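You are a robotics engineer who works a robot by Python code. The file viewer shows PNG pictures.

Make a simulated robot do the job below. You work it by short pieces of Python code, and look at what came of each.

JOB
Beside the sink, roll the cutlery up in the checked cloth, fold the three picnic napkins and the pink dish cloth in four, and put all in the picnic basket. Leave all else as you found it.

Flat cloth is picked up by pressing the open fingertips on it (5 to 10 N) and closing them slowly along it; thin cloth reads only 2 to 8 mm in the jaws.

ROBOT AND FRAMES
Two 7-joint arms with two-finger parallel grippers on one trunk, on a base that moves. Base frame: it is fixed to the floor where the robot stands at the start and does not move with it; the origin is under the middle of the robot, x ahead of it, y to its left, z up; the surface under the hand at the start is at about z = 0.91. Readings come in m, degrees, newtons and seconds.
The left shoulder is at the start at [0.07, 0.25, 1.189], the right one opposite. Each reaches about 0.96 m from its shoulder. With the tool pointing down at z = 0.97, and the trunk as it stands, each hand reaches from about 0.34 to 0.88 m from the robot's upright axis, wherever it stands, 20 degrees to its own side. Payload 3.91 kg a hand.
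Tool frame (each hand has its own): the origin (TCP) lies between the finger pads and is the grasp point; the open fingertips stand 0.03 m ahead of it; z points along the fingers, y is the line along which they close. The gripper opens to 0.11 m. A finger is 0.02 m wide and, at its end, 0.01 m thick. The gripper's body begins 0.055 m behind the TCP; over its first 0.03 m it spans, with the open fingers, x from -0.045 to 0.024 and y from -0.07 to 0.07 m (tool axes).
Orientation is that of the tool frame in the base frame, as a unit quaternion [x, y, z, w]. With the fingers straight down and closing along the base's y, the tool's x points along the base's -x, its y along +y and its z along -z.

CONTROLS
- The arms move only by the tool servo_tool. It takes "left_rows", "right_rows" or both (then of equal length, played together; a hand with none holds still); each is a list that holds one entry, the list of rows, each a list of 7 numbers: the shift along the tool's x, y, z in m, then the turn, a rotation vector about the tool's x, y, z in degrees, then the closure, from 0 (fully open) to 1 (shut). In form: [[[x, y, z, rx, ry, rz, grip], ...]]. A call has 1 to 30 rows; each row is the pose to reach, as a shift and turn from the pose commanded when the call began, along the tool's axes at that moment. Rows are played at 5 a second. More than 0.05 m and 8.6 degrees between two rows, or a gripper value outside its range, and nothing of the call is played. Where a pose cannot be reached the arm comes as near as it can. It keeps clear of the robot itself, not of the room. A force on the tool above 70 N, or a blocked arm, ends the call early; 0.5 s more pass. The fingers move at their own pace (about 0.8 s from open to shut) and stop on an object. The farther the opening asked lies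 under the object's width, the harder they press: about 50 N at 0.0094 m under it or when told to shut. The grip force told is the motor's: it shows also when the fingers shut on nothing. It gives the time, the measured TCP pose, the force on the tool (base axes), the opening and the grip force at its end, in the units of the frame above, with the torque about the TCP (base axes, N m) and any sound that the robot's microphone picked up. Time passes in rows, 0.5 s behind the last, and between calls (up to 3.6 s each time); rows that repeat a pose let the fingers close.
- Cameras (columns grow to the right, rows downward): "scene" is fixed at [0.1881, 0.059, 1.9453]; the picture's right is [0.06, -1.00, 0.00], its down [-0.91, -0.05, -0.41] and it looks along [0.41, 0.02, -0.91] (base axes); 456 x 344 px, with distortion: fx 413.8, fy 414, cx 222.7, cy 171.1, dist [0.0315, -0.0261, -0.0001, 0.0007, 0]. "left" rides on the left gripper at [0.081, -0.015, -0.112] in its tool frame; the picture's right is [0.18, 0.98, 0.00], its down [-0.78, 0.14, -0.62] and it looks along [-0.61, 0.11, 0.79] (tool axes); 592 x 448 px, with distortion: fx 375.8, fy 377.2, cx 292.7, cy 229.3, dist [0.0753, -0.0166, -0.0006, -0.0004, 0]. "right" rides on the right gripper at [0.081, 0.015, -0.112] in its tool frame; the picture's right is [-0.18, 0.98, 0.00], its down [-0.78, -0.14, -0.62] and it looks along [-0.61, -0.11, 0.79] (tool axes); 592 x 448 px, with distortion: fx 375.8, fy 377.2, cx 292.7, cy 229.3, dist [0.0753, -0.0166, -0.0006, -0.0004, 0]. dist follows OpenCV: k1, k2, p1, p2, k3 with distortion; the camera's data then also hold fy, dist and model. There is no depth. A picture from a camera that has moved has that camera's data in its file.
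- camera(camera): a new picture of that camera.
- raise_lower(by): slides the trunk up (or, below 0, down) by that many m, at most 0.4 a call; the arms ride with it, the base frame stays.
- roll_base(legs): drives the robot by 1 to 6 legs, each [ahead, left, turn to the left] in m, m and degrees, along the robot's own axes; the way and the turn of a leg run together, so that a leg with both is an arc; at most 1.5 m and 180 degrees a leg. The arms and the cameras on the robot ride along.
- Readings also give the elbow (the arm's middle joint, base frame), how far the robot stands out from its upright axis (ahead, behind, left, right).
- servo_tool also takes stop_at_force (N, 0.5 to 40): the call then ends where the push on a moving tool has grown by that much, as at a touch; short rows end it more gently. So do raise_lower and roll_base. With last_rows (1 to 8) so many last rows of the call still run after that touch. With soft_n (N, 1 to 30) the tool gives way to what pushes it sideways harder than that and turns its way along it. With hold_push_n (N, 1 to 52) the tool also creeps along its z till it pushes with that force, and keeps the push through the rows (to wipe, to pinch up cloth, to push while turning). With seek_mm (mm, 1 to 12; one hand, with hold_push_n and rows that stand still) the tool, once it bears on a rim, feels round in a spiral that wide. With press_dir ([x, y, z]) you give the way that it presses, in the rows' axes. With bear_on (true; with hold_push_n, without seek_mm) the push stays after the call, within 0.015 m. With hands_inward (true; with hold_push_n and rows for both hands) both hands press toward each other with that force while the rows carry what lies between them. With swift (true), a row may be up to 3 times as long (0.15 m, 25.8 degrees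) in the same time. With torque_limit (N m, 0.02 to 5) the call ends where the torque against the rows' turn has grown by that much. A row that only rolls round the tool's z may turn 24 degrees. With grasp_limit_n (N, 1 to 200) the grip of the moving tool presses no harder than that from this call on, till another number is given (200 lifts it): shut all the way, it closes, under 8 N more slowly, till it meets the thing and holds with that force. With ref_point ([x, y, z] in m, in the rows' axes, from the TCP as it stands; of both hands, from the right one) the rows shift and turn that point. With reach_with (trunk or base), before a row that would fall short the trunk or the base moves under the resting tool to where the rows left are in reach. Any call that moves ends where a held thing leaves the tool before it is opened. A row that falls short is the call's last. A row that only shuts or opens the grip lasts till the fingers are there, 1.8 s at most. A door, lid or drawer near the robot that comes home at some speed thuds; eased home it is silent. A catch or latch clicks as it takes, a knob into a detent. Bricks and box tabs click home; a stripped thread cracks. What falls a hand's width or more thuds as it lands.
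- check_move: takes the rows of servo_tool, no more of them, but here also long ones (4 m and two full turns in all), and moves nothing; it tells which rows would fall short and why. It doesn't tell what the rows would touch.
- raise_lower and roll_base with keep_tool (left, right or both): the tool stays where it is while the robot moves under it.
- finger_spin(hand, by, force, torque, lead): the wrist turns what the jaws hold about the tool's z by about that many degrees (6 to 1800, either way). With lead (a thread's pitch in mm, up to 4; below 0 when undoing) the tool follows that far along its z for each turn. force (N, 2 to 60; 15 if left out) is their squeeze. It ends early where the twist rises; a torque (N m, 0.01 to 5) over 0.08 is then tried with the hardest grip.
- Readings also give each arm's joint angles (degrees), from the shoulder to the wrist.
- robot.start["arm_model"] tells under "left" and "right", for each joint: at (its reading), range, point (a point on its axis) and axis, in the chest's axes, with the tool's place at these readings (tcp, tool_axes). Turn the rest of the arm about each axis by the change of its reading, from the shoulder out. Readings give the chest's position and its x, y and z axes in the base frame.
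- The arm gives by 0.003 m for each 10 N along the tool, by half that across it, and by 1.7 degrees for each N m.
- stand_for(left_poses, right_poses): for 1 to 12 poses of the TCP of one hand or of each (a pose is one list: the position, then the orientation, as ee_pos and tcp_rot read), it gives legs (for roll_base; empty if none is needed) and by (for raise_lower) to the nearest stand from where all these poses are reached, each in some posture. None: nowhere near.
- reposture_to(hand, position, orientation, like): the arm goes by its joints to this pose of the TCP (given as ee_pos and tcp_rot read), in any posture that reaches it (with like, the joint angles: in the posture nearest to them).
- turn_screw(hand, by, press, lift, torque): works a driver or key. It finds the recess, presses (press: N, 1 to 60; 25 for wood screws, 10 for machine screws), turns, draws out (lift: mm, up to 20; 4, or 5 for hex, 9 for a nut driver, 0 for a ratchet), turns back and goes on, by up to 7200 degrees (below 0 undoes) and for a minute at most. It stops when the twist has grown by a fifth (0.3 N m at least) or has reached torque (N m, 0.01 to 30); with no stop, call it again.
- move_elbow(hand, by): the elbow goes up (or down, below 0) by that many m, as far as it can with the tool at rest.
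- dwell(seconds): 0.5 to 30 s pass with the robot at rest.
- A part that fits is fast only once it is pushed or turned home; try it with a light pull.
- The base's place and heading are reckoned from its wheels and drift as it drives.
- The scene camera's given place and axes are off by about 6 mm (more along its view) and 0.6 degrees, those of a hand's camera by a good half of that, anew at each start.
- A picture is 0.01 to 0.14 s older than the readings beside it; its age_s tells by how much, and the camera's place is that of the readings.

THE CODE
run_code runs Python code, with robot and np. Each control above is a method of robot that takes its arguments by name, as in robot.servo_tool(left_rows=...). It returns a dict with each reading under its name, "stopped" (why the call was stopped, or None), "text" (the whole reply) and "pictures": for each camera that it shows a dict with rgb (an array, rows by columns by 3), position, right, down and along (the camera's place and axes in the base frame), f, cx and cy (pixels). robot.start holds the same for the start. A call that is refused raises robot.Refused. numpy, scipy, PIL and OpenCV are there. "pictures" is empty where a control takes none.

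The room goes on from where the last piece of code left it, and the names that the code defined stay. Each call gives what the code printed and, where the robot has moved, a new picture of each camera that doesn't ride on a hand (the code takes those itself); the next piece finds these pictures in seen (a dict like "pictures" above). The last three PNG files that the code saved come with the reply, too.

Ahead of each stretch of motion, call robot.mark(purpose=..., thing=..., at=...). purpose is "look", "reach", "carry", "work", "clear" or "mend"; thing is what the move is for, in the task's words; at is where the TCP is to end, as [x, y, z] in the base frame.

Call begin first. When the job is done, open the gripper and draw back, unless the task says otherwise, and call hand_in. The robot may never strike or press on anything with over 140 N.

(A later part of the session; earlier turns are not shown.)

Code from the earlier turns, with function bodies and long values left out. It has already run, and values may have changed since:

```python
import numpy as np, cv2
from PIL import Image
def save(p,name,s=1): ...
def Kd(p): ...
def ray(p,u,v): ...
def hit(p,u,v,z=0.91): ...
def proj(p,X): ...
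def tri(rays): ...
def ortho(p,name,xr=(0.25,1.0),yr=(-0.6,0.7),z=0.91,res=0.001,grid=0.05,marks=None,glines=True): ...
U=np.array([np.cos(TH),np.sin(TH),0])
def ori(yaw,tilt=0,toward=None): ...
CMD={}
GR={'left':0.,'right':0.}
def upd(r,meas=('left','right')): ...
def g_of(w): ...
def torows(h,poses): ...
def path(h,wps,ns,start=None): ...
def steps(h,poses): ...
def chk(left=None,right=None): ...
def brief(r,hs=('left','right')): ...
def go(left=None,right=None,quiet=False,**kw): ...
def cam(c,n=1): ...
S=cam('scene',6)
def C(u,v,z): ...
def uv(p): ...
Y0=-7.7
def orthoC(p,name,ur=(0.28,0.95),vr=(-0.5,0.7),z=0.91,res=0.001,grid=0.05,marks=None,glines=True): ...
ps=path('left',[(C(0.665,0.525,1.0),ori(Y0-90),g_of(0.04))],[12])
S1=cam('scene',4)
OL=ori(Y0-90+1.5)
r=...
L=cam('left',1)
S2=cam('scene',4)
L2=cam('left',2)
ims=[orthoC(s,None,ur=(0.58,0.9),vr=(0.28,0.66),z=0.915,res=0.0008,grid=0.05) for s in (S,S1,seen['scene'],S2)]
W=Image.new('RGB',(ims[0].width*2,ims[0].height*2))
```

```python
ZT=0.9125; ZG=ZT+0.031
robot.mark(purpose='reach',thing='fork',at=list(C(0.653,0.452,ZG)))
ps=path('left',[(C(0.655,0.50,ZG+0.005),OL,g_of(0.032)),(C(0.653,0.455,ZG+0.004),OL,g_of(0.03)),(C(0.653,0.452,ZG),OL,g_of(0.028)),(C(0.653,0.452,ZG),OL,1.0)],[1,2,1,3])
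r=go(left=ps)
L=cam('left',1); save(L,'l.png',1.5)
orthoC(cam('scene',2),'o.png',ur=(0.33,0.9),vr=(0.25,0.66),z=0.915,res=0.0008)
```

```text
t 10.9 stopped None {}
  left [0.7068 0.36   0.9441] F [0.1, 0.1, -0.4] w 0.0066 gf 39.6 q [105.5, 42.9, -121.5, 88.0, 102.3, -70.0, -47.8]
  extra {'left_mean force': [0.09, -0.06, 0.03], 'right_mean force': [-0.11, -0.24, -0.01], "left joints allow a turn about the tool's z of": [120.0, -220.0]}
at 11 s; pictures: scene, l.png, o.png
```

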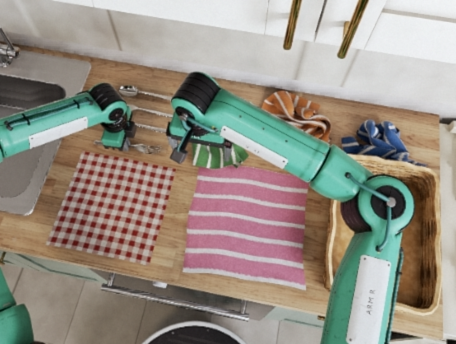

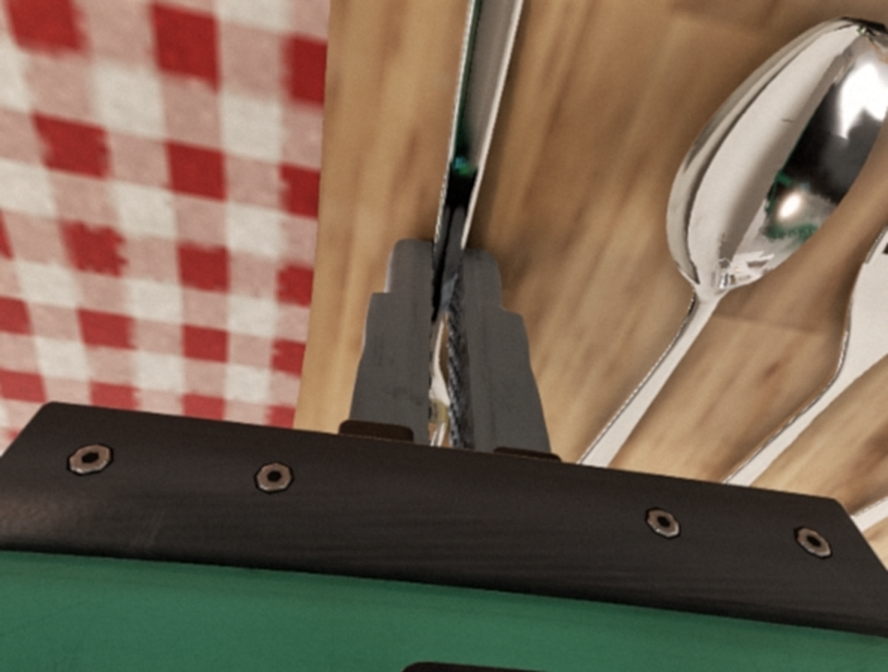

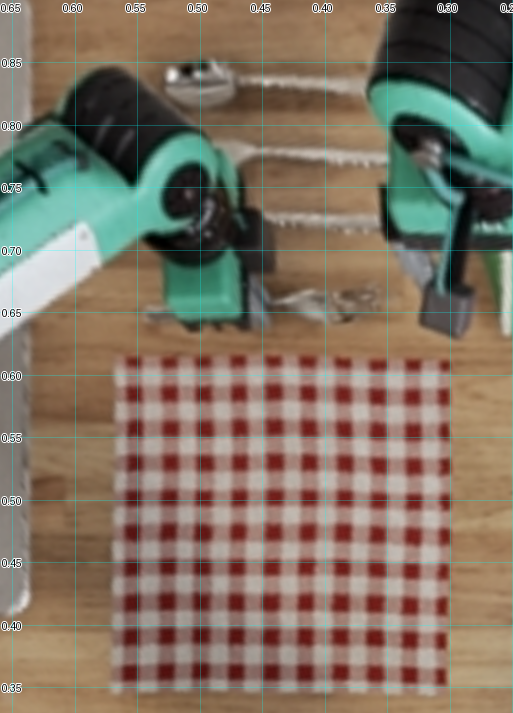

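```python
robot.mark(purpose='carry',thing='fork',at=list(C(0.528,0.436,ZG+0.004)))
OP=ori(Y0-90)
ps=path('left',[(C(0.645,0.451,ZG+0.022),OL,1),(C(0.59,0.444,ZG+0.034),OP,1),(C(0.534,0.437,ZG+0.02),OP,1),(C(0.528,0.436,ZG+0.004),OP,1),(C(0.528,0.436,ZG+0.004),OP,1),(C(0.528,0.436,ZG+0.004),OP,g_of(0.026)),(C(0.528,0.436,ZG+0.004),OP,g_of(0.026))],[2,2,2,2,1,1,1])
r=go(left=ps)
robot.mark(purpose='reach',thing='spoon',at=list(C(0.724,0.44,ZG)))
ps=path('left',[(C(0.530,0.436,ZG+0.03),OP,g_of(0.028)),(C(0.62,0.438,ZG+0.055),OP,g_of(0.03)),(C(0.724,0.44,ZG+0.035),ori(Y0-90+1),g_of(0.032))],[2,3,3])
r=go(left=ps)
L=cam('left',1); save(L,'l.png',1.5)
orthoC(L,'ol.png',ur=(0.48,0.9),vr=(0.3,0.56),z=0.92,res=0.0005,grid=0.02)
orthoC(cam('scene',2),'o.png',ur=(0.33,0.9),vr=(0.25,0.66),z=0.915,res=0.0008)
```

```text
t 13.3 stopped None {}
  left [0.5801 0.3592 0.9483] F [0.1, -0.1, 0.0] w 0.0256 gf 0.1 q [111.1, 52.9, -124.3, 113.5, 94.7, -69.5, -33.4]
  extra {'left_mean force': [0.09, -0.01, -0.19], 'right_mean force': [-0.1, -0.17, -0.17], "left joints allow a turn about the tool's z of": [130.0, -210.0]}
t 15.4 stopped None {}
  left [0.7758 0.3385 0.9795] F [-0.2, -0.1, 0.0] w 0.0316 gf 0.0 q [104.1, 34.3, -118.3, 71.1, 107.7, -75.3, -56.8]
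  extra {"left joints allow a turn about the tool's z of": [110.0, -230.0]}
at 15 s; pictures: scene, l.png, ol.png, o.png
```

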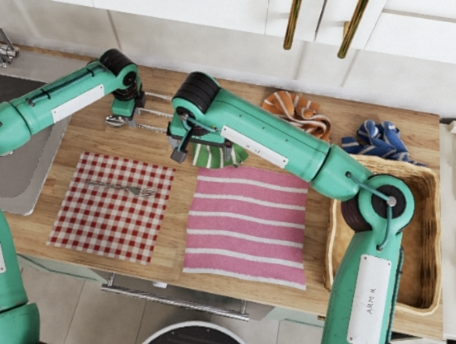

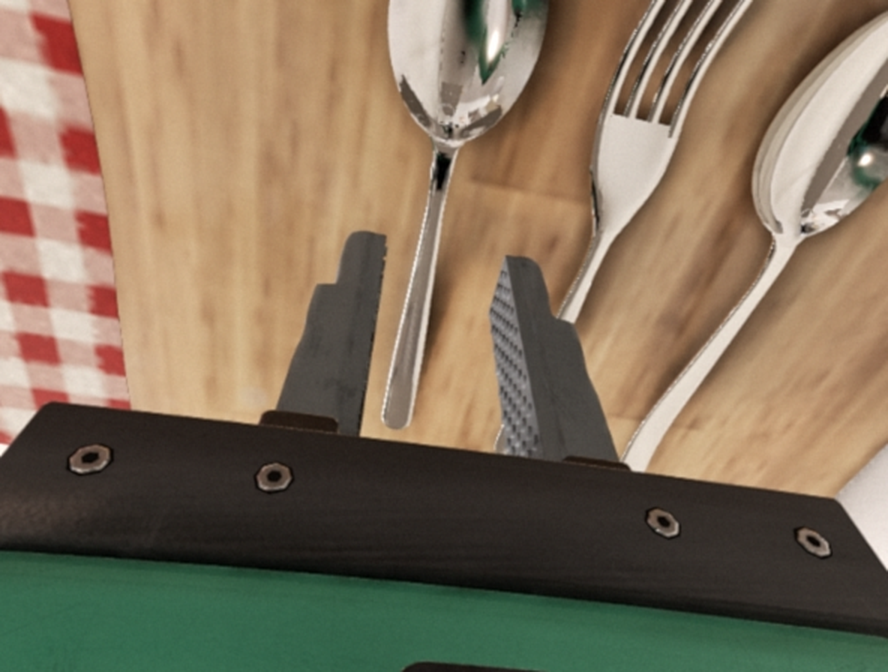

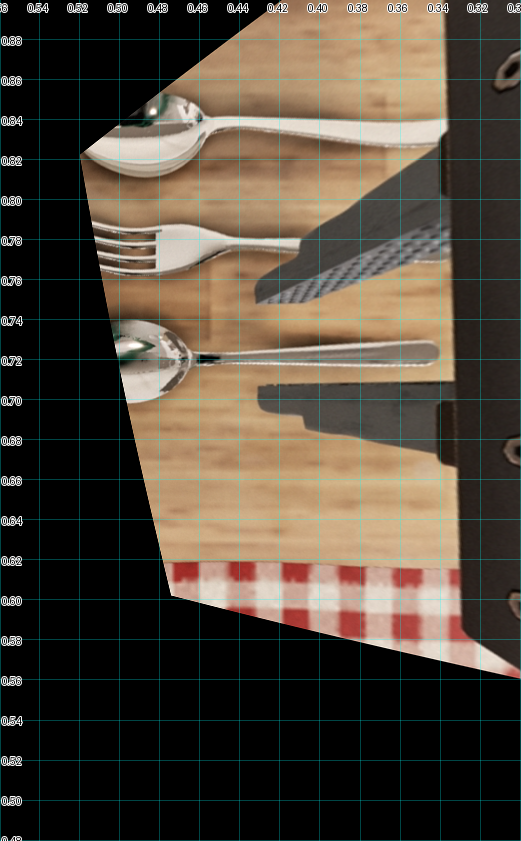

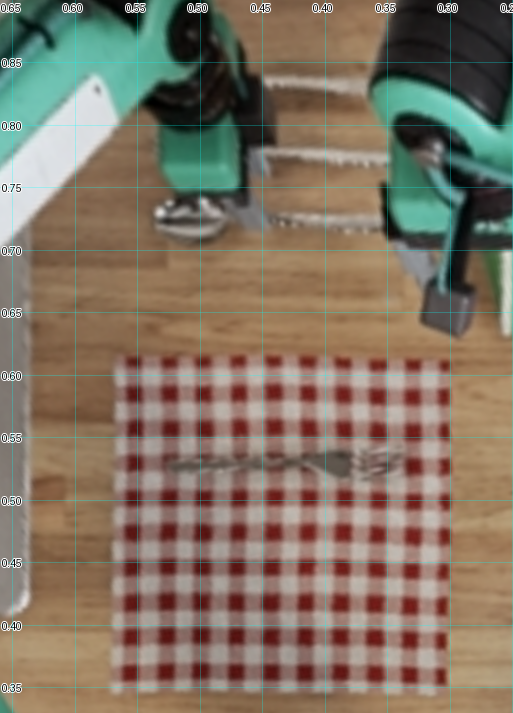

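```python
def pick_piece(name,u,v,O,dz=0.0):
    robot.mark(purpose='reach',thing=name,at=list(C(u,v,ZG+dz)))
    ps=path('left',[(C(u,v,ZG+dz+0.008),O,g_of(0.03)),(C(u,v,ZG+dz),O,g_of(0.028)),(C(u,v,ZG+dz),O,1.0)],[2,2,3])
    return go(left=ps)
def lay_piece(name,u1,v1,zr,wopen=0.016,hi=0.05):
    p0=uv(CMD['left'][0]); O0=CMD['left'][1]
    robot.mark(purpose='carry',thing=name,at=list(C(u1,v1,zr)))
    n=max(2,int(np.ceil(abs(p0[0]-u1)/2/0.033)))
    ps=path('left',[(C(p0[0]-0.008,p0[1],ZG+0.028),O0,1),(C((p0[0]+u1)/2,(p0[1]+v1)/2,ZG+hi),OP,1),(C(u1+0.004,v1,zr+0.025),OP,1),(C(u1,v1,zr),OP,1),(C(u1,v1,zr),OP,1),(C(u1,v1,zr),OP,g_of(wopen)),(C(u1,v1,zr),OP,g_of(wopen))],[2,n,n,3,1,1,1])
    return go(left=ps)
r=pick_piece('spoon',0.722,0.44,ori(Y0-90-0.5))
if r['left_grip_width']>0.002:
    r=lay_piece('spoon',0.514,0.438,ZG+0.006)
    Lr=cam('left',1); save(Lr,'l0.png',1.5)
    robot.mark(purpose='reach',thing='spoon',at=list(C(0.833,0.435,ZG)))
    ps=path('left',[(C(0.514,0.438,ZG+0.035),OP,g_of(0.016)),(C(0.67,0.436,ZG+0.065),OP,g_of(0.03)),(C(0.828,0.435,ZG+0.035),ori(Y0-90,3,U),g_of(0.032))],[2,5,5])
    chk(left=ps+[(C(0.833,0.435,ZG),ori(Y0-90,3,U),0.7)])
```

```text
t 17.8 stopped None {}
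  left [0.7739 0.339  0.9448] F [0.4, 0.1, 0.8] w 0.0056 gf 49.6 q [100.8, 34.6, -117.9, 71.2, 105.7, -72.6, -57.9]
  extra {'left_mean force': [0.2, 0.0, 0.17], 'right_mean force': [0.05, -0.11, 0.03], "left joints allow a turn about the tool's z of": [110.0, -240.0]}
t 21.3 stopped None {}
  left [0.5664 0.3628 0.9517] F [-0.3, 0.1, 4.3] w 0.0156 gf 0.1 q [111.7, 54.8, -124.4, 116.1, 93.9, -69.8, -32.5]
  extra {'left_mean force': [-0.07, 0.44, 4.21], 'right_mean force': [0.13, -0.13, 0.01], "left joints allow a turn about the tool's z of": [140.0, -200.0]}
left 13 rows, max step 0.041 m 0.6 deg
every row is in reach
at 21 s; pictures: scene, l0.png
```

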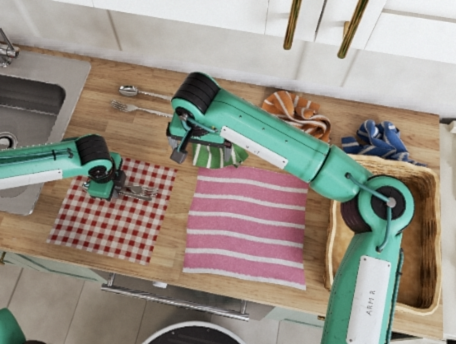

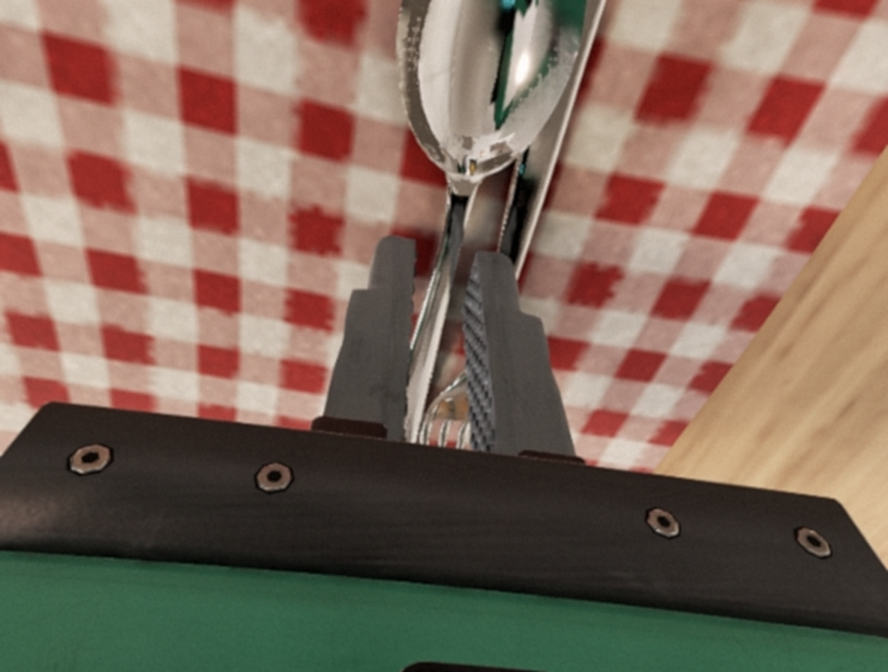

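```python
r=go(left=ps)
L=cam('left',1); save(L,'l.png',1.5)
orthoC(L,'ol.png',ur=(0.68,0.9),vr=(0.3,0.56),z=0.92,res=0.0005,grid=0.02)
orthoC(cam('scene',2),'o.png',ur=(0.33,0.9),vr=(0.25,0.66),z=0.915,res=0.0008)
```

```text
t 24.3 stopped None {}
  left [0.8781 0.3214 0.9806] F [-0.1, 0.1, -0.2] w 0.0328 gf 0.1 q [96.3, 18.8, -115.2, 36.4, 111.4, -78.4, -74.8]
  extra {"left joints allow a turn about the tool's z of": [90.0, -250.0]}
at 24 s; pictures: scene, l.png, ol.png, o.png
```

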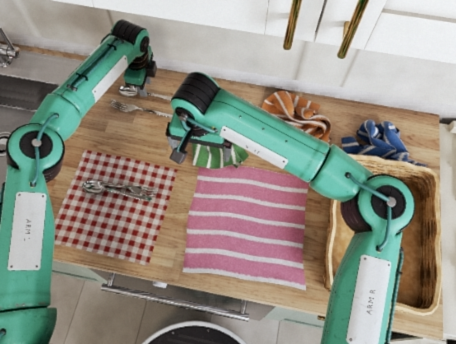

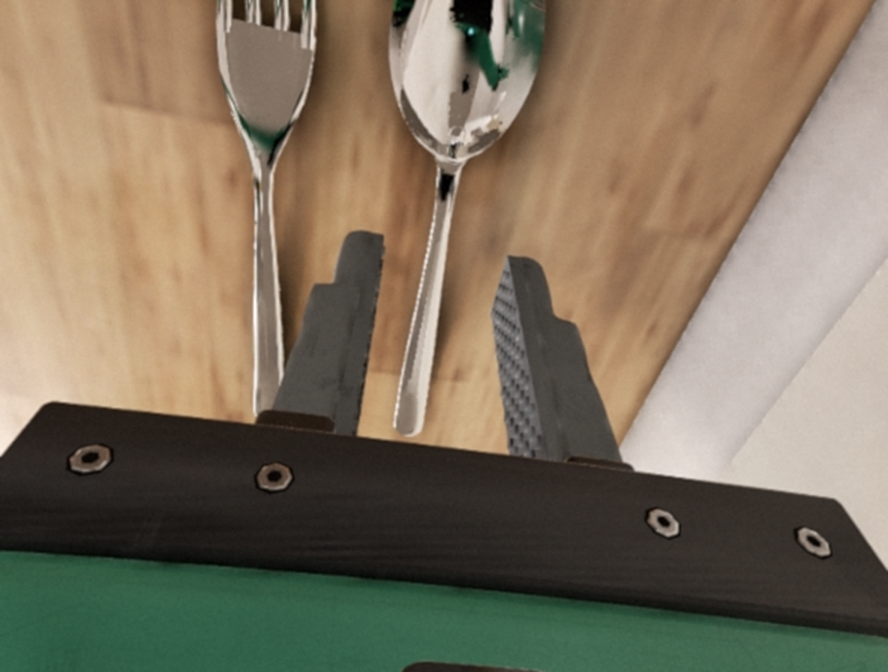

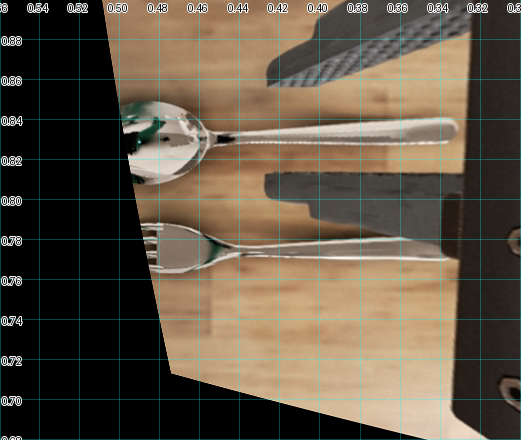

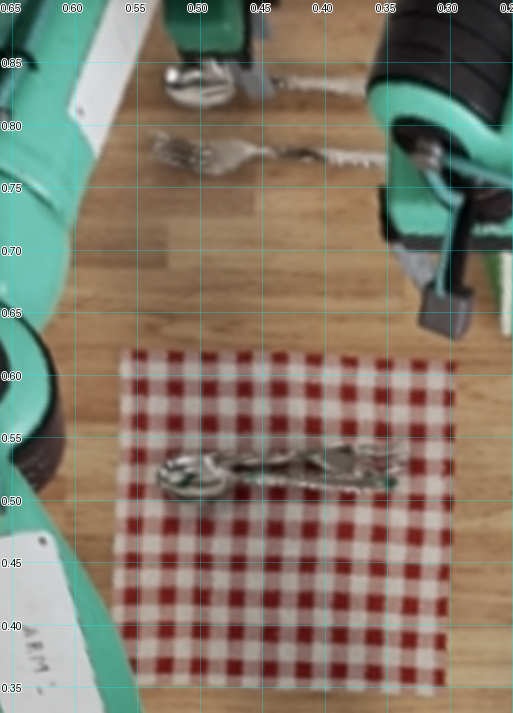

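```python
r=pick_piece('spoon',0.832,0.431,ori(Y0-90+1.5,3,U),dz=0.008)
if r['left_grip_width']>0.002:
    r=lay_piece('spoon',0.515,0.437,ZG+0.021,wopen=0.018,hi=0.065)
    Lr=cam('left',1); save(Lr,'l0.png',1.5)
    robot.mark(purpose='reach',thing='fork',at=list(C(0.776,0.425,ZG+0.005)))
    ps=path('left',[(C(0.517,0.437,ZG+0.045),OP,g_of(0.018)),(C(0.65,0.43,ZG+0.065),OP,g_of(0.03)),(C(0.776,0.425,ZG+0.035),ori(Y0-90),g_of(0.032))],[2,4,4])
    r=go(left=ps)
    L=cam('left',1)
    orthoC(L,'ol.png',ur=(0.68,0.9),vr=(0.3,0.56),z=0.92,res=0.0005,grid=0.02)
    orthoC(cam('scene',2),'o.png',ur=(0.33,0.9),vr=(0.25,0.66),z=0.915,res=0.0008)
```

```text
t 27.5 stopped None {}
  left [0.8813 0.3172 0.9529] F [0.3, 0.4, 0.1] w 0.0056 gf 49.9 q [93.6, 17.9, -114.4, 34.7, 110.4, -76.5, -73.4]
  extra {'left_mean force': [0.16, -0.07, -0.15], 'right_mean force': [0.03, -0.19, -0.01], "left joints allow a turn about the tool's z of": [90.0, -250.0]}
t 32.2 stopped None {}
  left [0.5686 0.3622 0.9655] F [0.0, -0.1, 0.1] w 0.0184 gf 0.1 q [113.4, 54.5, -124.1, 115.8, 95.9, -71.2, -33.0]
  extra {'left_mean force': [0.14, -0.03, -0.15], 'right_mean force': [0.0, -0.28, 0.1], "left joints allow a turn about the tool's z of": [140.0, -210.0]}
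t 34.8 stopped None {}
  left [0.8244 0.3172 0.9798] F [0.0, -0.3, 0.0] w 0.0304 gf 0.1 q [100.5, 26.1, -117.1, 55.3, 110.5, -77.4, -64.6]
  extra {"left joints allow a turn about the tool's z of": [100.0, -240.0]}
at 35 s; pictures: scene, l0.png, ol.png, o.png
```

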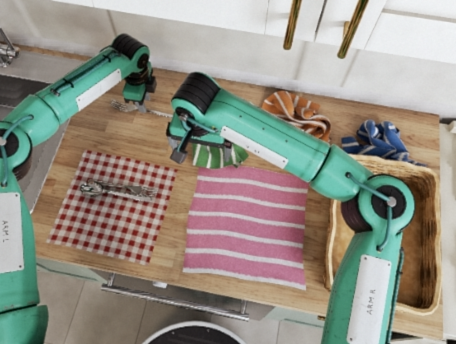

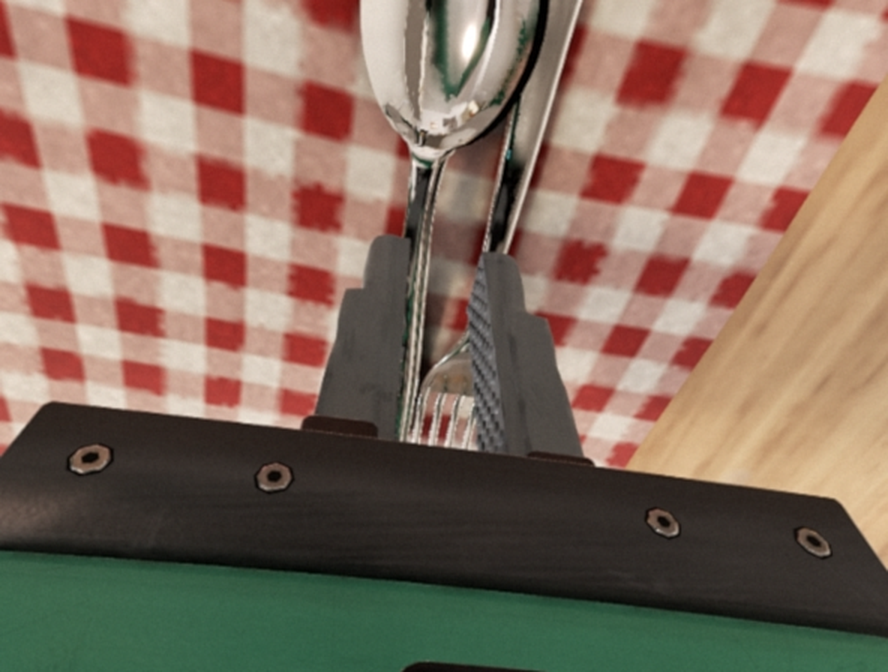

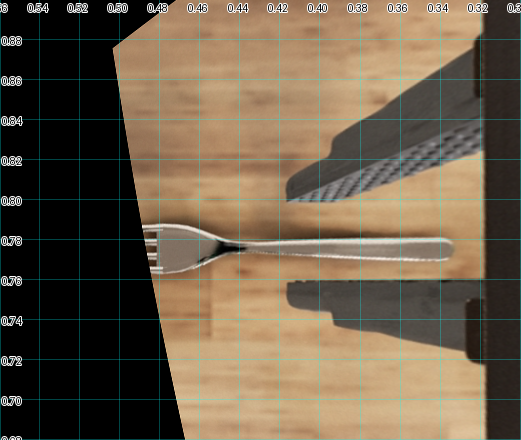

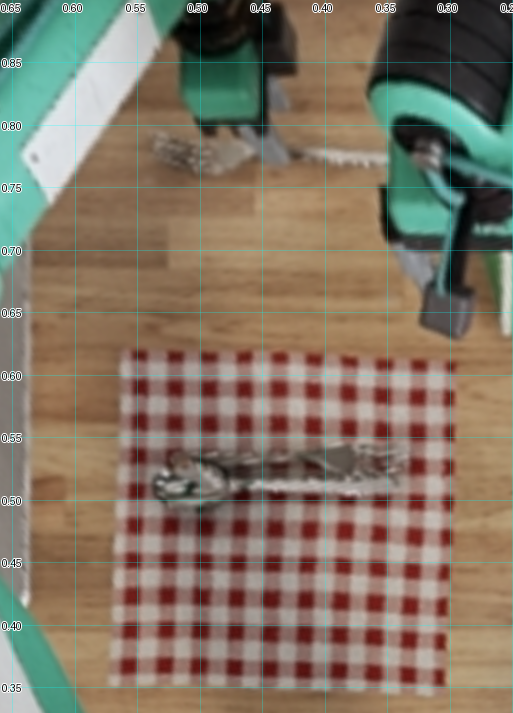

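```python
r=pick_piece('fork',0.776,0.425,ori(Y0-90),dz=0.003)
if r['left_grip_width']>0.002:
    r=lay_piece('fork',0.520,0.423,ZG+0.024,wopen=0.016,hi=0.065)
    Lr=cam('left',1); save(Lr,'l0.png',1.5)
    pl=path('left',[(C(0.523,0.425,ZG+0.05),OP,g_of(0.018)),(C(0.58,0.50,ZG+0.06),OP,g_of(0.026)),(C(0.597,0.53,ZG+0.03),OP,g_of(0.026))],[2,5,5])
    pr=path('right',[(C(0.592,0.27,1.06),ori(Y0-50),g_of(0.06)),(C(0.594,0.335,ZG+0.03),OP,g_of(0.026))],[7,7])
    chk(left=pl+[pl[-1]]*2,right=pr)
    orthoC(cam('scene',2),'o.png',ur=(0.33,0.9),vr=(0.25,0.66),z=0.915,res=0.0008)
```

```text
t 36.7 stopped None {}
  left [0.8251 0.3178 0.9474] F [0.3, -0.4, 0.2] w 0.0064 gf 50.0 q [97.6, 26.1, -116.6, 55.0, 109.0, -74.9, -64.5]
  extra {'left_mean force': [0.22, -0.12, 0.18], 'right_mean force': [-0.02, -0.22, 0.15], "left joints allow a turn about the tool's z of": [100.0, -240.0]}
t 40.1 stopped None {}
  left [0.571  0.347  0.9681] F [0.2, 0.1, -0.1] w 0.0164 gf 0.0 q [113.7, 52.1, -124.3, 115.3, 96.6, -70.5, -31.4]
  extra {'left_mean force': [0.07, -0.02, -0.17], 'right_mean force': [0.04, -0.37, 0.03], "left joints allow a turn about the tool's z of": [140.0, -200.0]}
left 14 rows, max step 0.025 m 0.0 deg
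right 14 rows, max step 0.017 m 7.1 deg
every row is in reach
at 40 s; pictures: scene, l0.png, o.png
```

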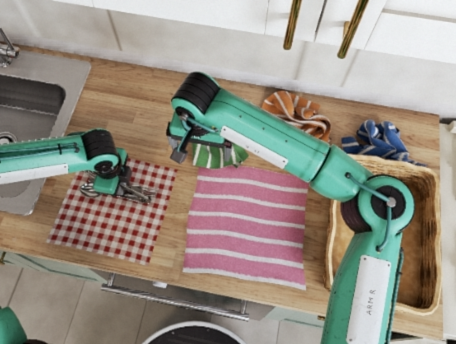

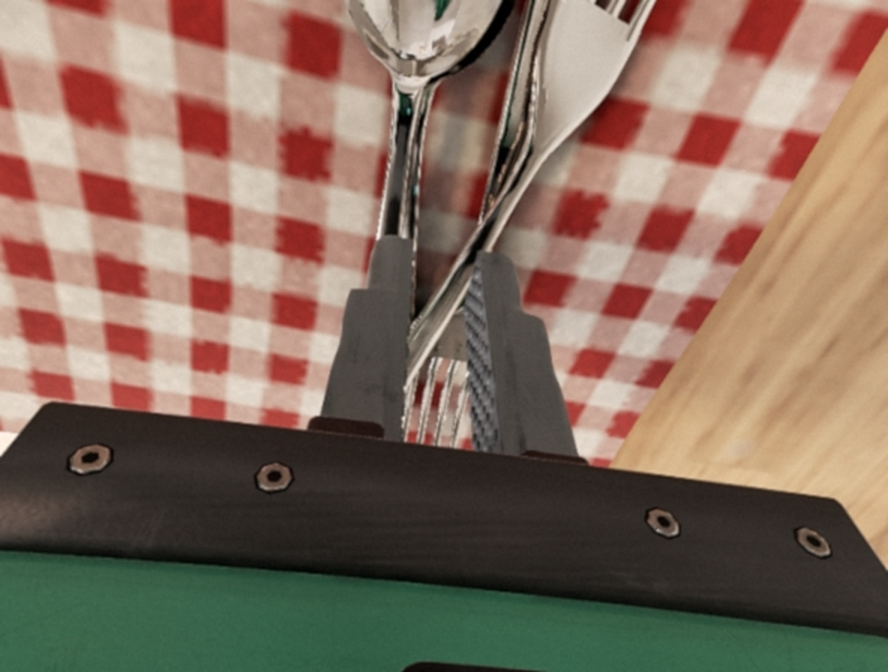

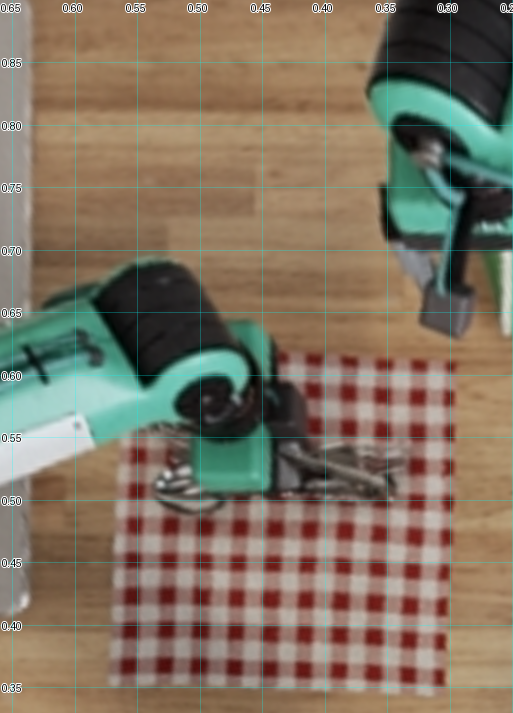

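```python
robot.mark(purpose='reach',thing='checked cloth',at=list(C(0.597,0.53,ZG)))
r=go(left=pl,right=pr)
L=cam('left',1); Rr=cam('right',1)
def side(ims,name):
    W=Image.new('RGB',(sum(i.width for i in ims),max(i.height for i in ims))); x=0
    for i in ims: W.paste(i,(x,0)); x+=i.width
    W.save(name)
def im(p,s=1):
    I=Image.fromarray(np.asarray(p['rgb']).astype(np.uint8))
    return I.resize((int(I.width*s),int(I.height*s)),Image.LANCZOS) if s!=1 else I
side([im(L),im(Rr)],'lr.png')
side([orthoC(L,None,ur=(0.46,0.68),vr=(0.40,0.62),z=0.914,res=0.0004,grid=0.02),orthoC(Rr,None,ur=(0.46,0.68),vr=(0.20,0.42),z=0.914,res=0.0004,grid=0.02)],'olr.png')
```

```text
t 44.1 stopped None {}
  left [0.6609 0.4438 0.975 ] F [-0.1, 0.0, 0.0] w 0.0256 gf 0.0 q [112.3, 56.2, -123.9, 97.9, 99.8, -73.6, -52.7]
  right [0.6328 0.2508 0.9747] F [0.0, -0.1, 0.0] w 0.026 gf 0.0 q [91.3, -9.8, -95.7, 63.0, -86.2, 85.3, -17.4]
  extra {"left joints allow a turn about the tool's z of": [120.0, -230.0], "right joints allow a turn about the tool's z of": [190.0, -150.0]}
at 44 s; pictures: scene, lr.png, olr.png
```

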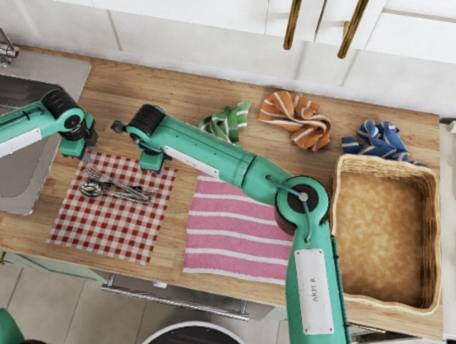

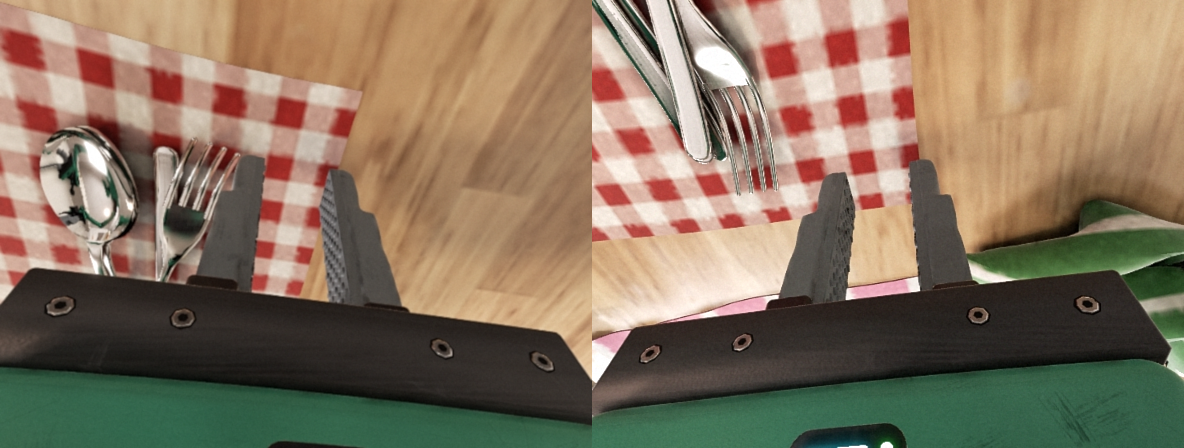

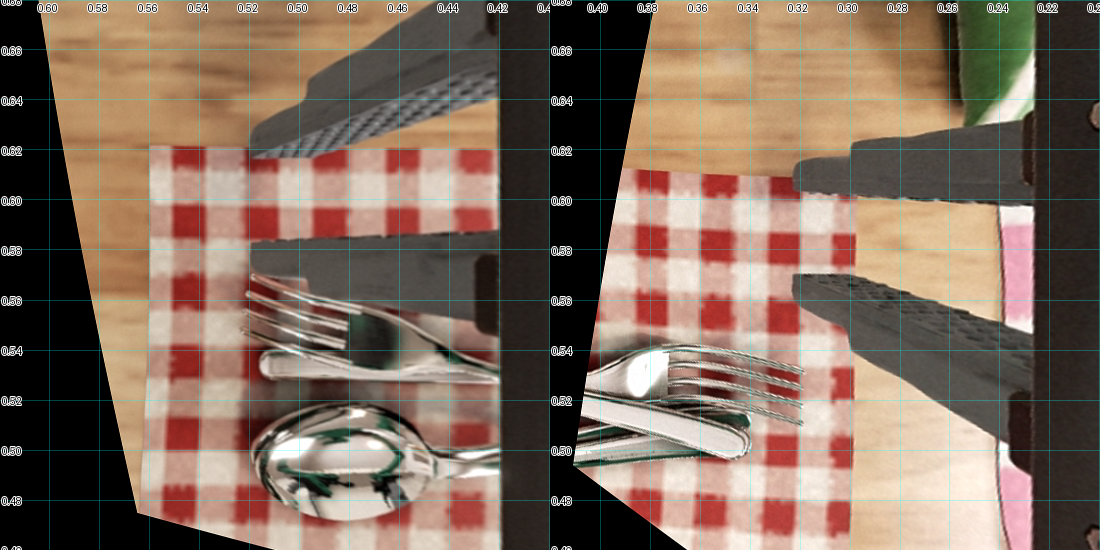

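```python
def pinch(hands,w0,n_press=4,n_close=5,f=7):
    kw={}
    for h in hands:
        p,O=CMD[h]; g0=g_of(w0)
        kw[h]=[(p,O,g0)]*n_press+[(p,O,g0+(1-g0)*(k+1)/n_close) for k in range(n_close)]+[(p,O,1.0)]
    return go(hold_push_n=f,**kw)
r=go(left=path('left',[(C(0.601,0.533,ZG+0.01),OP,g_of(0.026)),(C(0.601,0.533,ZG+0.002),OP,g_of(0.026))],[2,1]),
     right=path('right',[(C(0.592,0.33,ZG+0.01),OP,g_of(0.026)),(C(0.592,0.33,ZG+0.002),OP,g_of(0.026))],[2,1]))
robot.mark(purpose='work',thing='checked cloth',at=list(C(0.601,0.533,ZG)))
r=pinch(['left','right'],0.026)
L=cam('left',1); Rr=cam('right',1)
side([im(L),im(Rr)],'lr.png')
```

```text
t 45.2 stopped None {}
  left [0.6651 0.4463 0.9468] F [0.0, 0.1, 0.2] w 0.0256 gf 0.1 q [107.2, 56.4, -121.3, 96.5, 97.3, -72.4, -52.9]
  right [0.6302 0.2462 0.9465] F [0.3, -0.3, -0.1] w 0.026 gf 0.0 q [89.2, -9.1, -97.2, 63.9, -87.6, 83.3, -17.0]
  extra {"left joints allow a turn about the tool's z of": [110.0, -230.0], "right joints allow a turn about the tool's z of": [190.0, -150.0]}
t 58.1 stopped None {}
  left [0.6655 0.4461 0.9439] F [1.1, -0.1, 9.5] w 0.0016 gf 50.0 q [106.4, 56.4, -120.7, 96.2, 96.9, -72.2, -52.8]
  right [0.6296 0.2474 0.939 ] F [-0.5, 1.3, 5.7] w 0.0016 gf 50.2 q [88.5, -9.3, -97.6, 63.8, -88.2, 82.4, -17.1]
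  extra {'left_mean force': [-0.57, -0.37, 6.73], 'right_mean force': [-0.58, -0.42, 6.6], "left joints allow a turn about the tool's z of": [110.0, -230.0], "right joints allow a turn about the tool's z of": [190.0, -150.0]}
at 58 s; pictures: scene, lr.png
```

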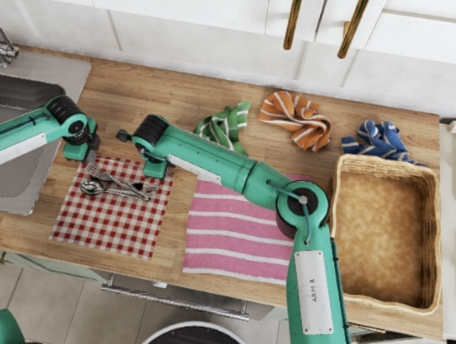

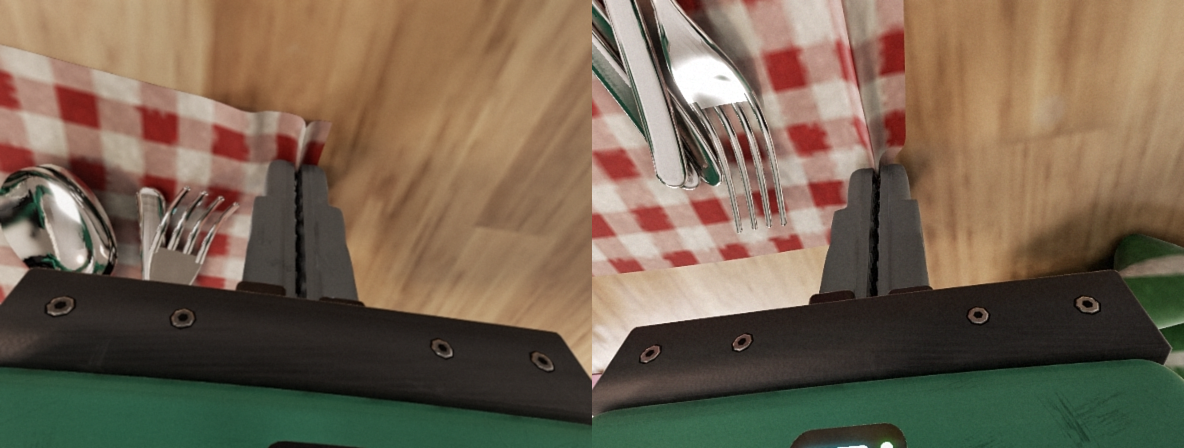

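```python
ZTH={'left':0.9125,'right':0.908}
def tipof(h):
    p,O=CMD[h]; return p+O.apply([0,0,0.03])
def tpath(h,wps,ns):
    """like path, but the positions are those of the fingertips"""
    ps=path(h,wps,ns,start=(tipof(h),CMD[h][1],GR[h]))
    return [(p-O.apply([0,0,0.03]),O,g) for p,O,g in ps]
def T(h,u,v,hgt): return C(u,v,ZTH[h]+hgt)
def OT(t,yaw=-90): return ori(Y0+yaw,t,U)
PP={}
for h,u0,v in (('left',0.601,0.533),('right',0.592,0.331)):
    PP[h]=tpath(h,[(T(h,u0-0.003,v,0.025),OT(8),1),(T(h,u0-0.03,v,0.048),OT(22),1),(T(h,0.54,v,0.047),OT(33),1),(T(h,0.52,v,0.038),OT(38),1)],[3,4,3,3])
c=chk(**PP)
robot.mark(purpose='work',thing='checked cloth',at=list(PP['left'][-1][0]))
if 'every row' in c['text']:
    r=go(**PP)
    L=cam('left',1); Rr=cam('right',1)
    side([im(L),im(Rr)],'lr.png')
    orthoC(cam('scene',2),'o.png',ur=(0.3,0.7),vr=(0.22,0.66),z=0.915,res=0.0006)
```

```text
left 13 rows, max step 0.013 m 3.7 deg
right 13 rows, max step 0.012 m 3.7 deg
every row is in reach
t 61.2 stopped None {}
  left [0.5678 0.4611 0.9708] F [0.2, -0.6, 0.3] w 0.0016 gf 49.3 q [106.9, 83.8, -120.4, 132.9, 48.2, -56.7, -27.2]
  right [0.5416 0.2598 0.9655] F [0.3, 0.3, -0.2] w 0.0016 gf 49.7 q [100.0, -10.5, -108.8, 97.9, -119.5, 82.0, 24.8]
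  extra {"left joints allow a turn about the tool's z of": [140.0, -200.0], "right joints allow a turn about the tool's z of": [180.0, -170.0]}
at 61 s; pictures: scene, lr.png, o.png
```

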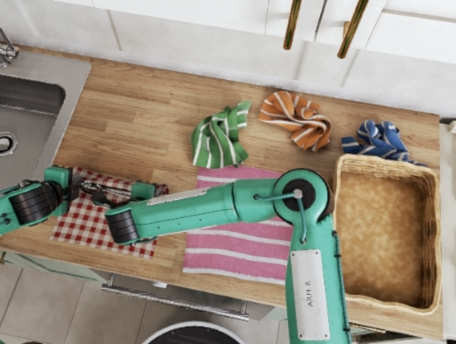

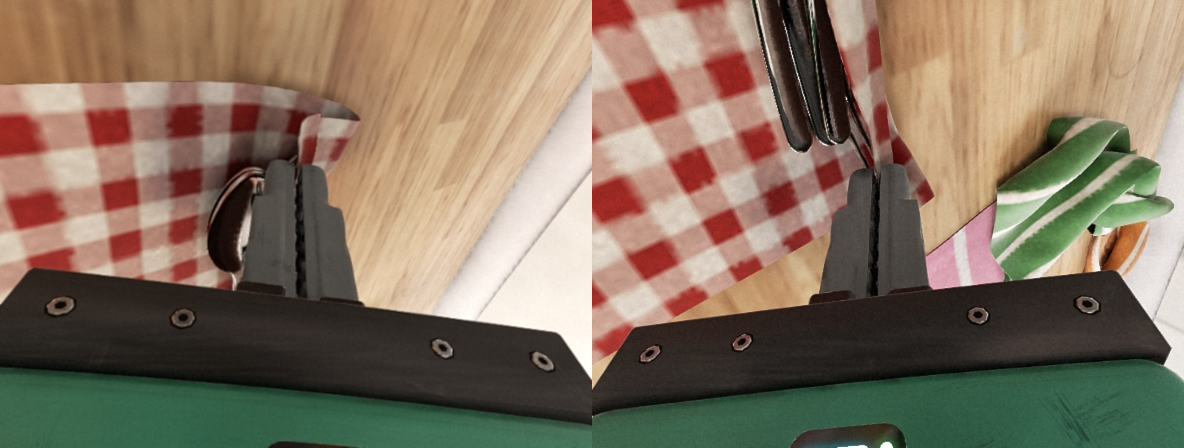

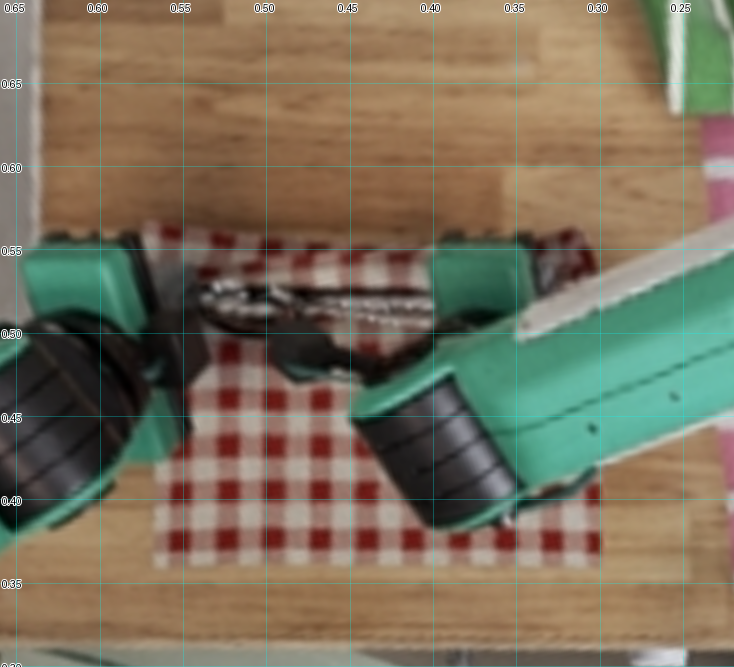

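```python
def crop(p,box,s): 
    I=Image.fromarray(np.asarray(p['rgb']).astype(np.uint8)).crop(box); return I.resize((int(I.width*s),int(I.height*s)),Image.LANCZOS)
L=cam('left',3); Rr=cam('right',3)
side([crop(L,(150,50,400,300),2.6),crop(Rr,(130,0,380,250),2.6)],'lr.png')
for nm,p,pts in (('L',L,[(208,235),(360,120),(320,115),(200,82)]),('R',Rr,[(203,150),(235,145),(340,200)])):
    for q in pts: print(nm,q,[np.round(uv(hit(p,*q,z=z)),3) for z in (0.915,0.93,0.945)])
```

```text
L (208, 235) [array([0.499, 0.484, 0.915]), array([0.49 , 0.498, 0.93 ]), array([0.482, 0.513, 0.945])]
L (360, 120) [array([0.594, 0.537, 0.915]), array([0.575, 0.545, 0.93 ]), array([0.556, 0.554, 0.945])]
L (320, 115) [array([0.561, 0.543, 0.915]), array([0.545, 0.551, 0.93 ]), array([0.53 , 0.559, 0.945])]
L (200, 82) [array([0.492, 0.563, 0.915]), array([0.484, 0.569, 0.93 ]), array([0.476, 0.575, 0.945])]
R (203, 150) [array([0.496, 0.346, 0.915]), array([0.491, 0.353, 0.93 ]), array([0.486, 0.36 , 0.945])]
R (235, 145) [array([0.511, 0.342, 0.915]), array([0.504, 0.349, 0.93 ]), array([0.497, 0.356, 0.945])]
R (340, 200) [array([0.568, 0.281, 0.915]), array([0.555, 0.294, 0.93 ]), array([0.543, 0.307, 0.945])]
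at 61 s; pictures: lr.png
```

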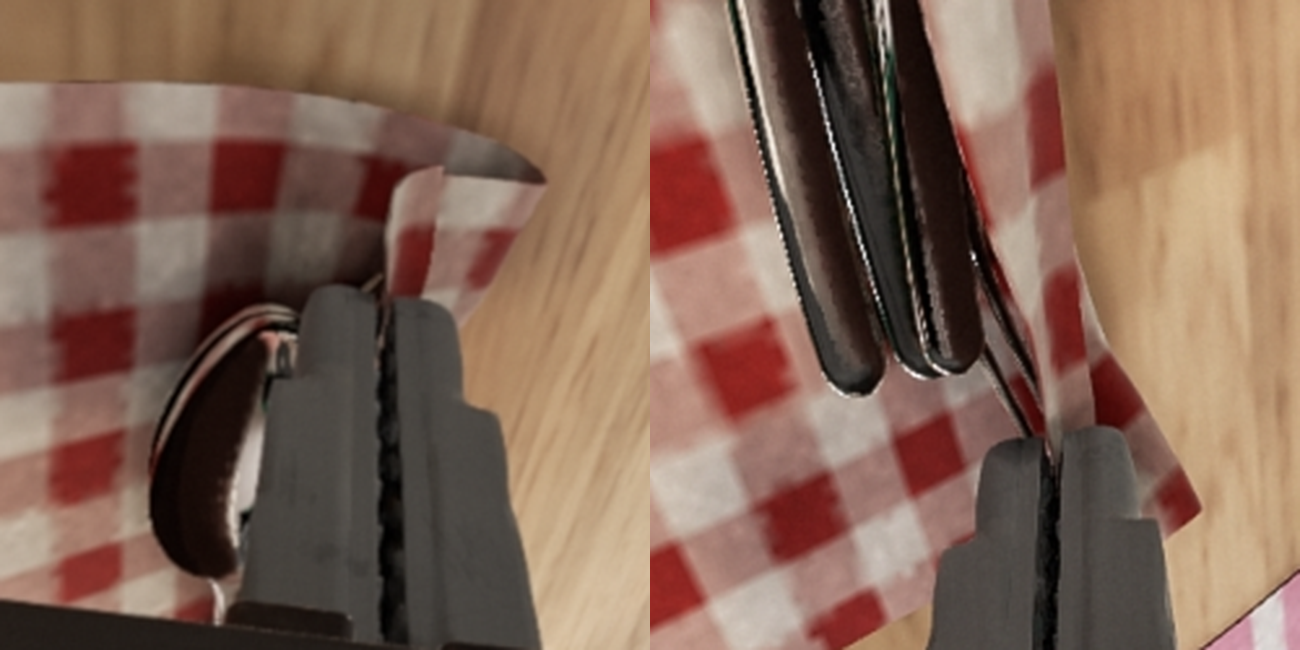

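```python
for h,v in (('left',0.534),('right',0.33)):
    PP[h]=tpath(h,[(T(h,0.497,v,0.038),OT(41),1),(T(h,0.48,v,0.031),OT(43),1),(T(h,0.473,v,0.022),OT(43),1)],[2,2,2])
c=chk(**PP)
robot.mark(purpose='work',thing='checked cloth',at=list(PP['left'][-1][0]))
if 'every row' in c['text']:
    r=go(**PP)
    L=cam('left',2); Rr=cam('right',2)
    side([im(L),im(Rr)],'lr.png')
    orthoC(cam('scene',2),'o.png',ur=(0.3,0.7),vr=(0.22,0.66),z=0.915,res=0.0006)
```

```text
left 6 rows, max step 0.013 m 1.5 deg
right 6 rows, max step 0.013 m 1.5 deg
every row is in reach
t 62.9 stopped None {}
  left [0.5192 0.4693 0.9531] F [0.0, -1.4, 0.1] w 0.0016 gf 50.0 q [102.1, 91.8, -122.5, 140.4, 33.5, -54.3, -22.1]
  right [0.4922 0.2662 0.9481] F [-0.1, 1.0, -0.1] w 0.0016 gf 49.7 q [99.4, -14.7, -111.5, 103.6, -124.3, 87.7, 35.1]
  extra {"left joints allow a turn about the tool's z of": [150.0, -190.0], "right joints allow a turn about the tool's z of": [170.0, -90.0]}
at 63 s; pictures: scene, lr.png, o.png
```

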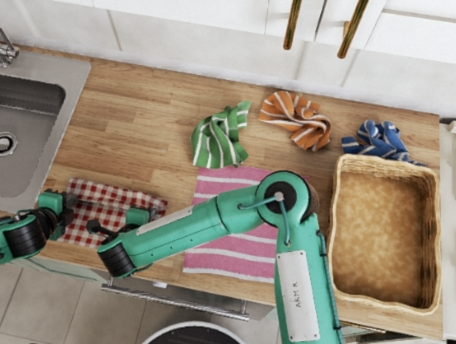

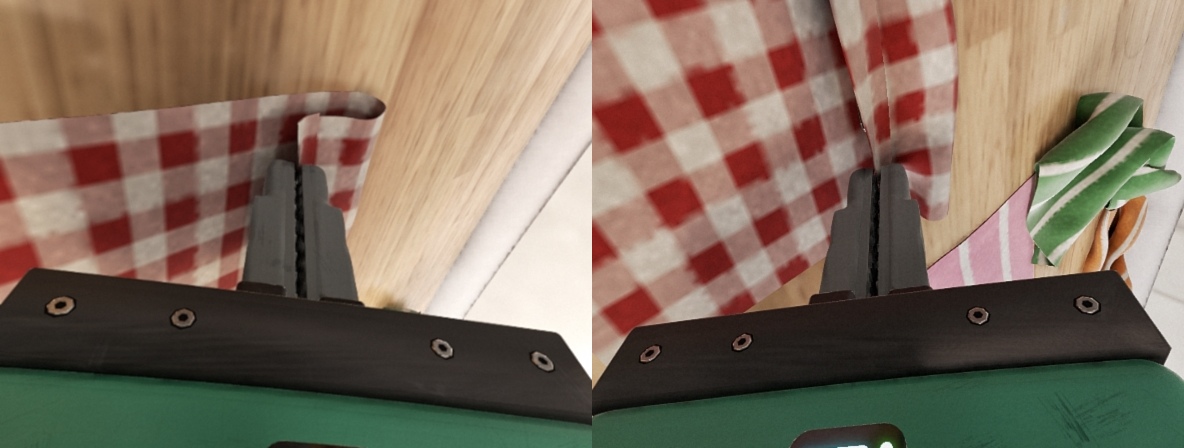

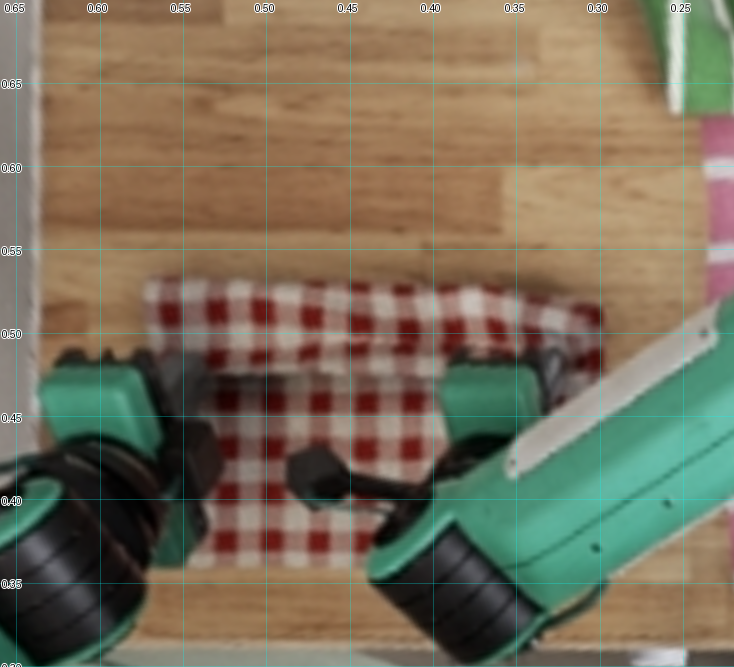

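```python
import datetime
def now(): print('wall',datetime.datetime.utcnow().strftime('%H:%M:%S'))
now()
for h,v in (('left',0.534),('right',0.33)):
    PP[h]=tpath(h,[(T(h,0.473,v,0.022),OT(43),g_of(0.018)),(T(h,0.455,v,0.028),OT(40),g_of(0.02)),(T(h,0.42,v,0.045),OT(22),g_of(0.026)),(T(h,0.382,v,0.03),OT(0),g_of(0.026))],[1,2,3,4])
c=chk(**PP)
robot.mark(purpose='reach',thing='checked cloth',at=list(PP['left'][-1][0]))
if 'every row' in c['text']:
    r=go(**PP)
    L=cam('left',2); Rr=cam('right',2)
    side([im(L),im(Rr)],'lr.png')
    side([orthoC(L,None,ur=(0.33,0.58),vr=(0.40,0.62),z=0.914,res=0.0004,grid=0.02),orthoC(Rr,None,ur=(0.33,0.58),vr=(0.20,0.42),z=0.910,res=0.0004,grid=0.02)],'olr.png')
    orthoC(cam('scene',2),'o.png',ur=(0.3,0.7),vr=(0.22,0.66),z=0.915,res=0.0006)
now()
```

```text
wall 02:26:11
left 10 rows, max step 0.013 m 6.0 deg
right 10 rows, max step 0.013 m 6.0 deg
every row is in reach
t 65.6 stopped None {}
  left [0.4495 0.4787 0.9694] F [-0.1, 0.1, -0.1] w 0.0256 gf 0.2 q [104.7, 85.6, -110.7, 134.1, 86.9, -84.8, -41.4]
  right [0.4229 0.2753 0.9647] F [-0.2, -0.1, -0.3] w 0.0256 gf 0.0 q [90.1, -7.2, -95.0, 99.1, -90.8, 85.2, 16.0]
  extra {"left joints allow a turn about the tool's z of": [130.0, -210.0], "right joints allow a turn about the tool's z of": [150.0, -180.0]}
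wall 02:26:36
at 66 s; pictures: scene, lr.png, olr.png, o.png
```

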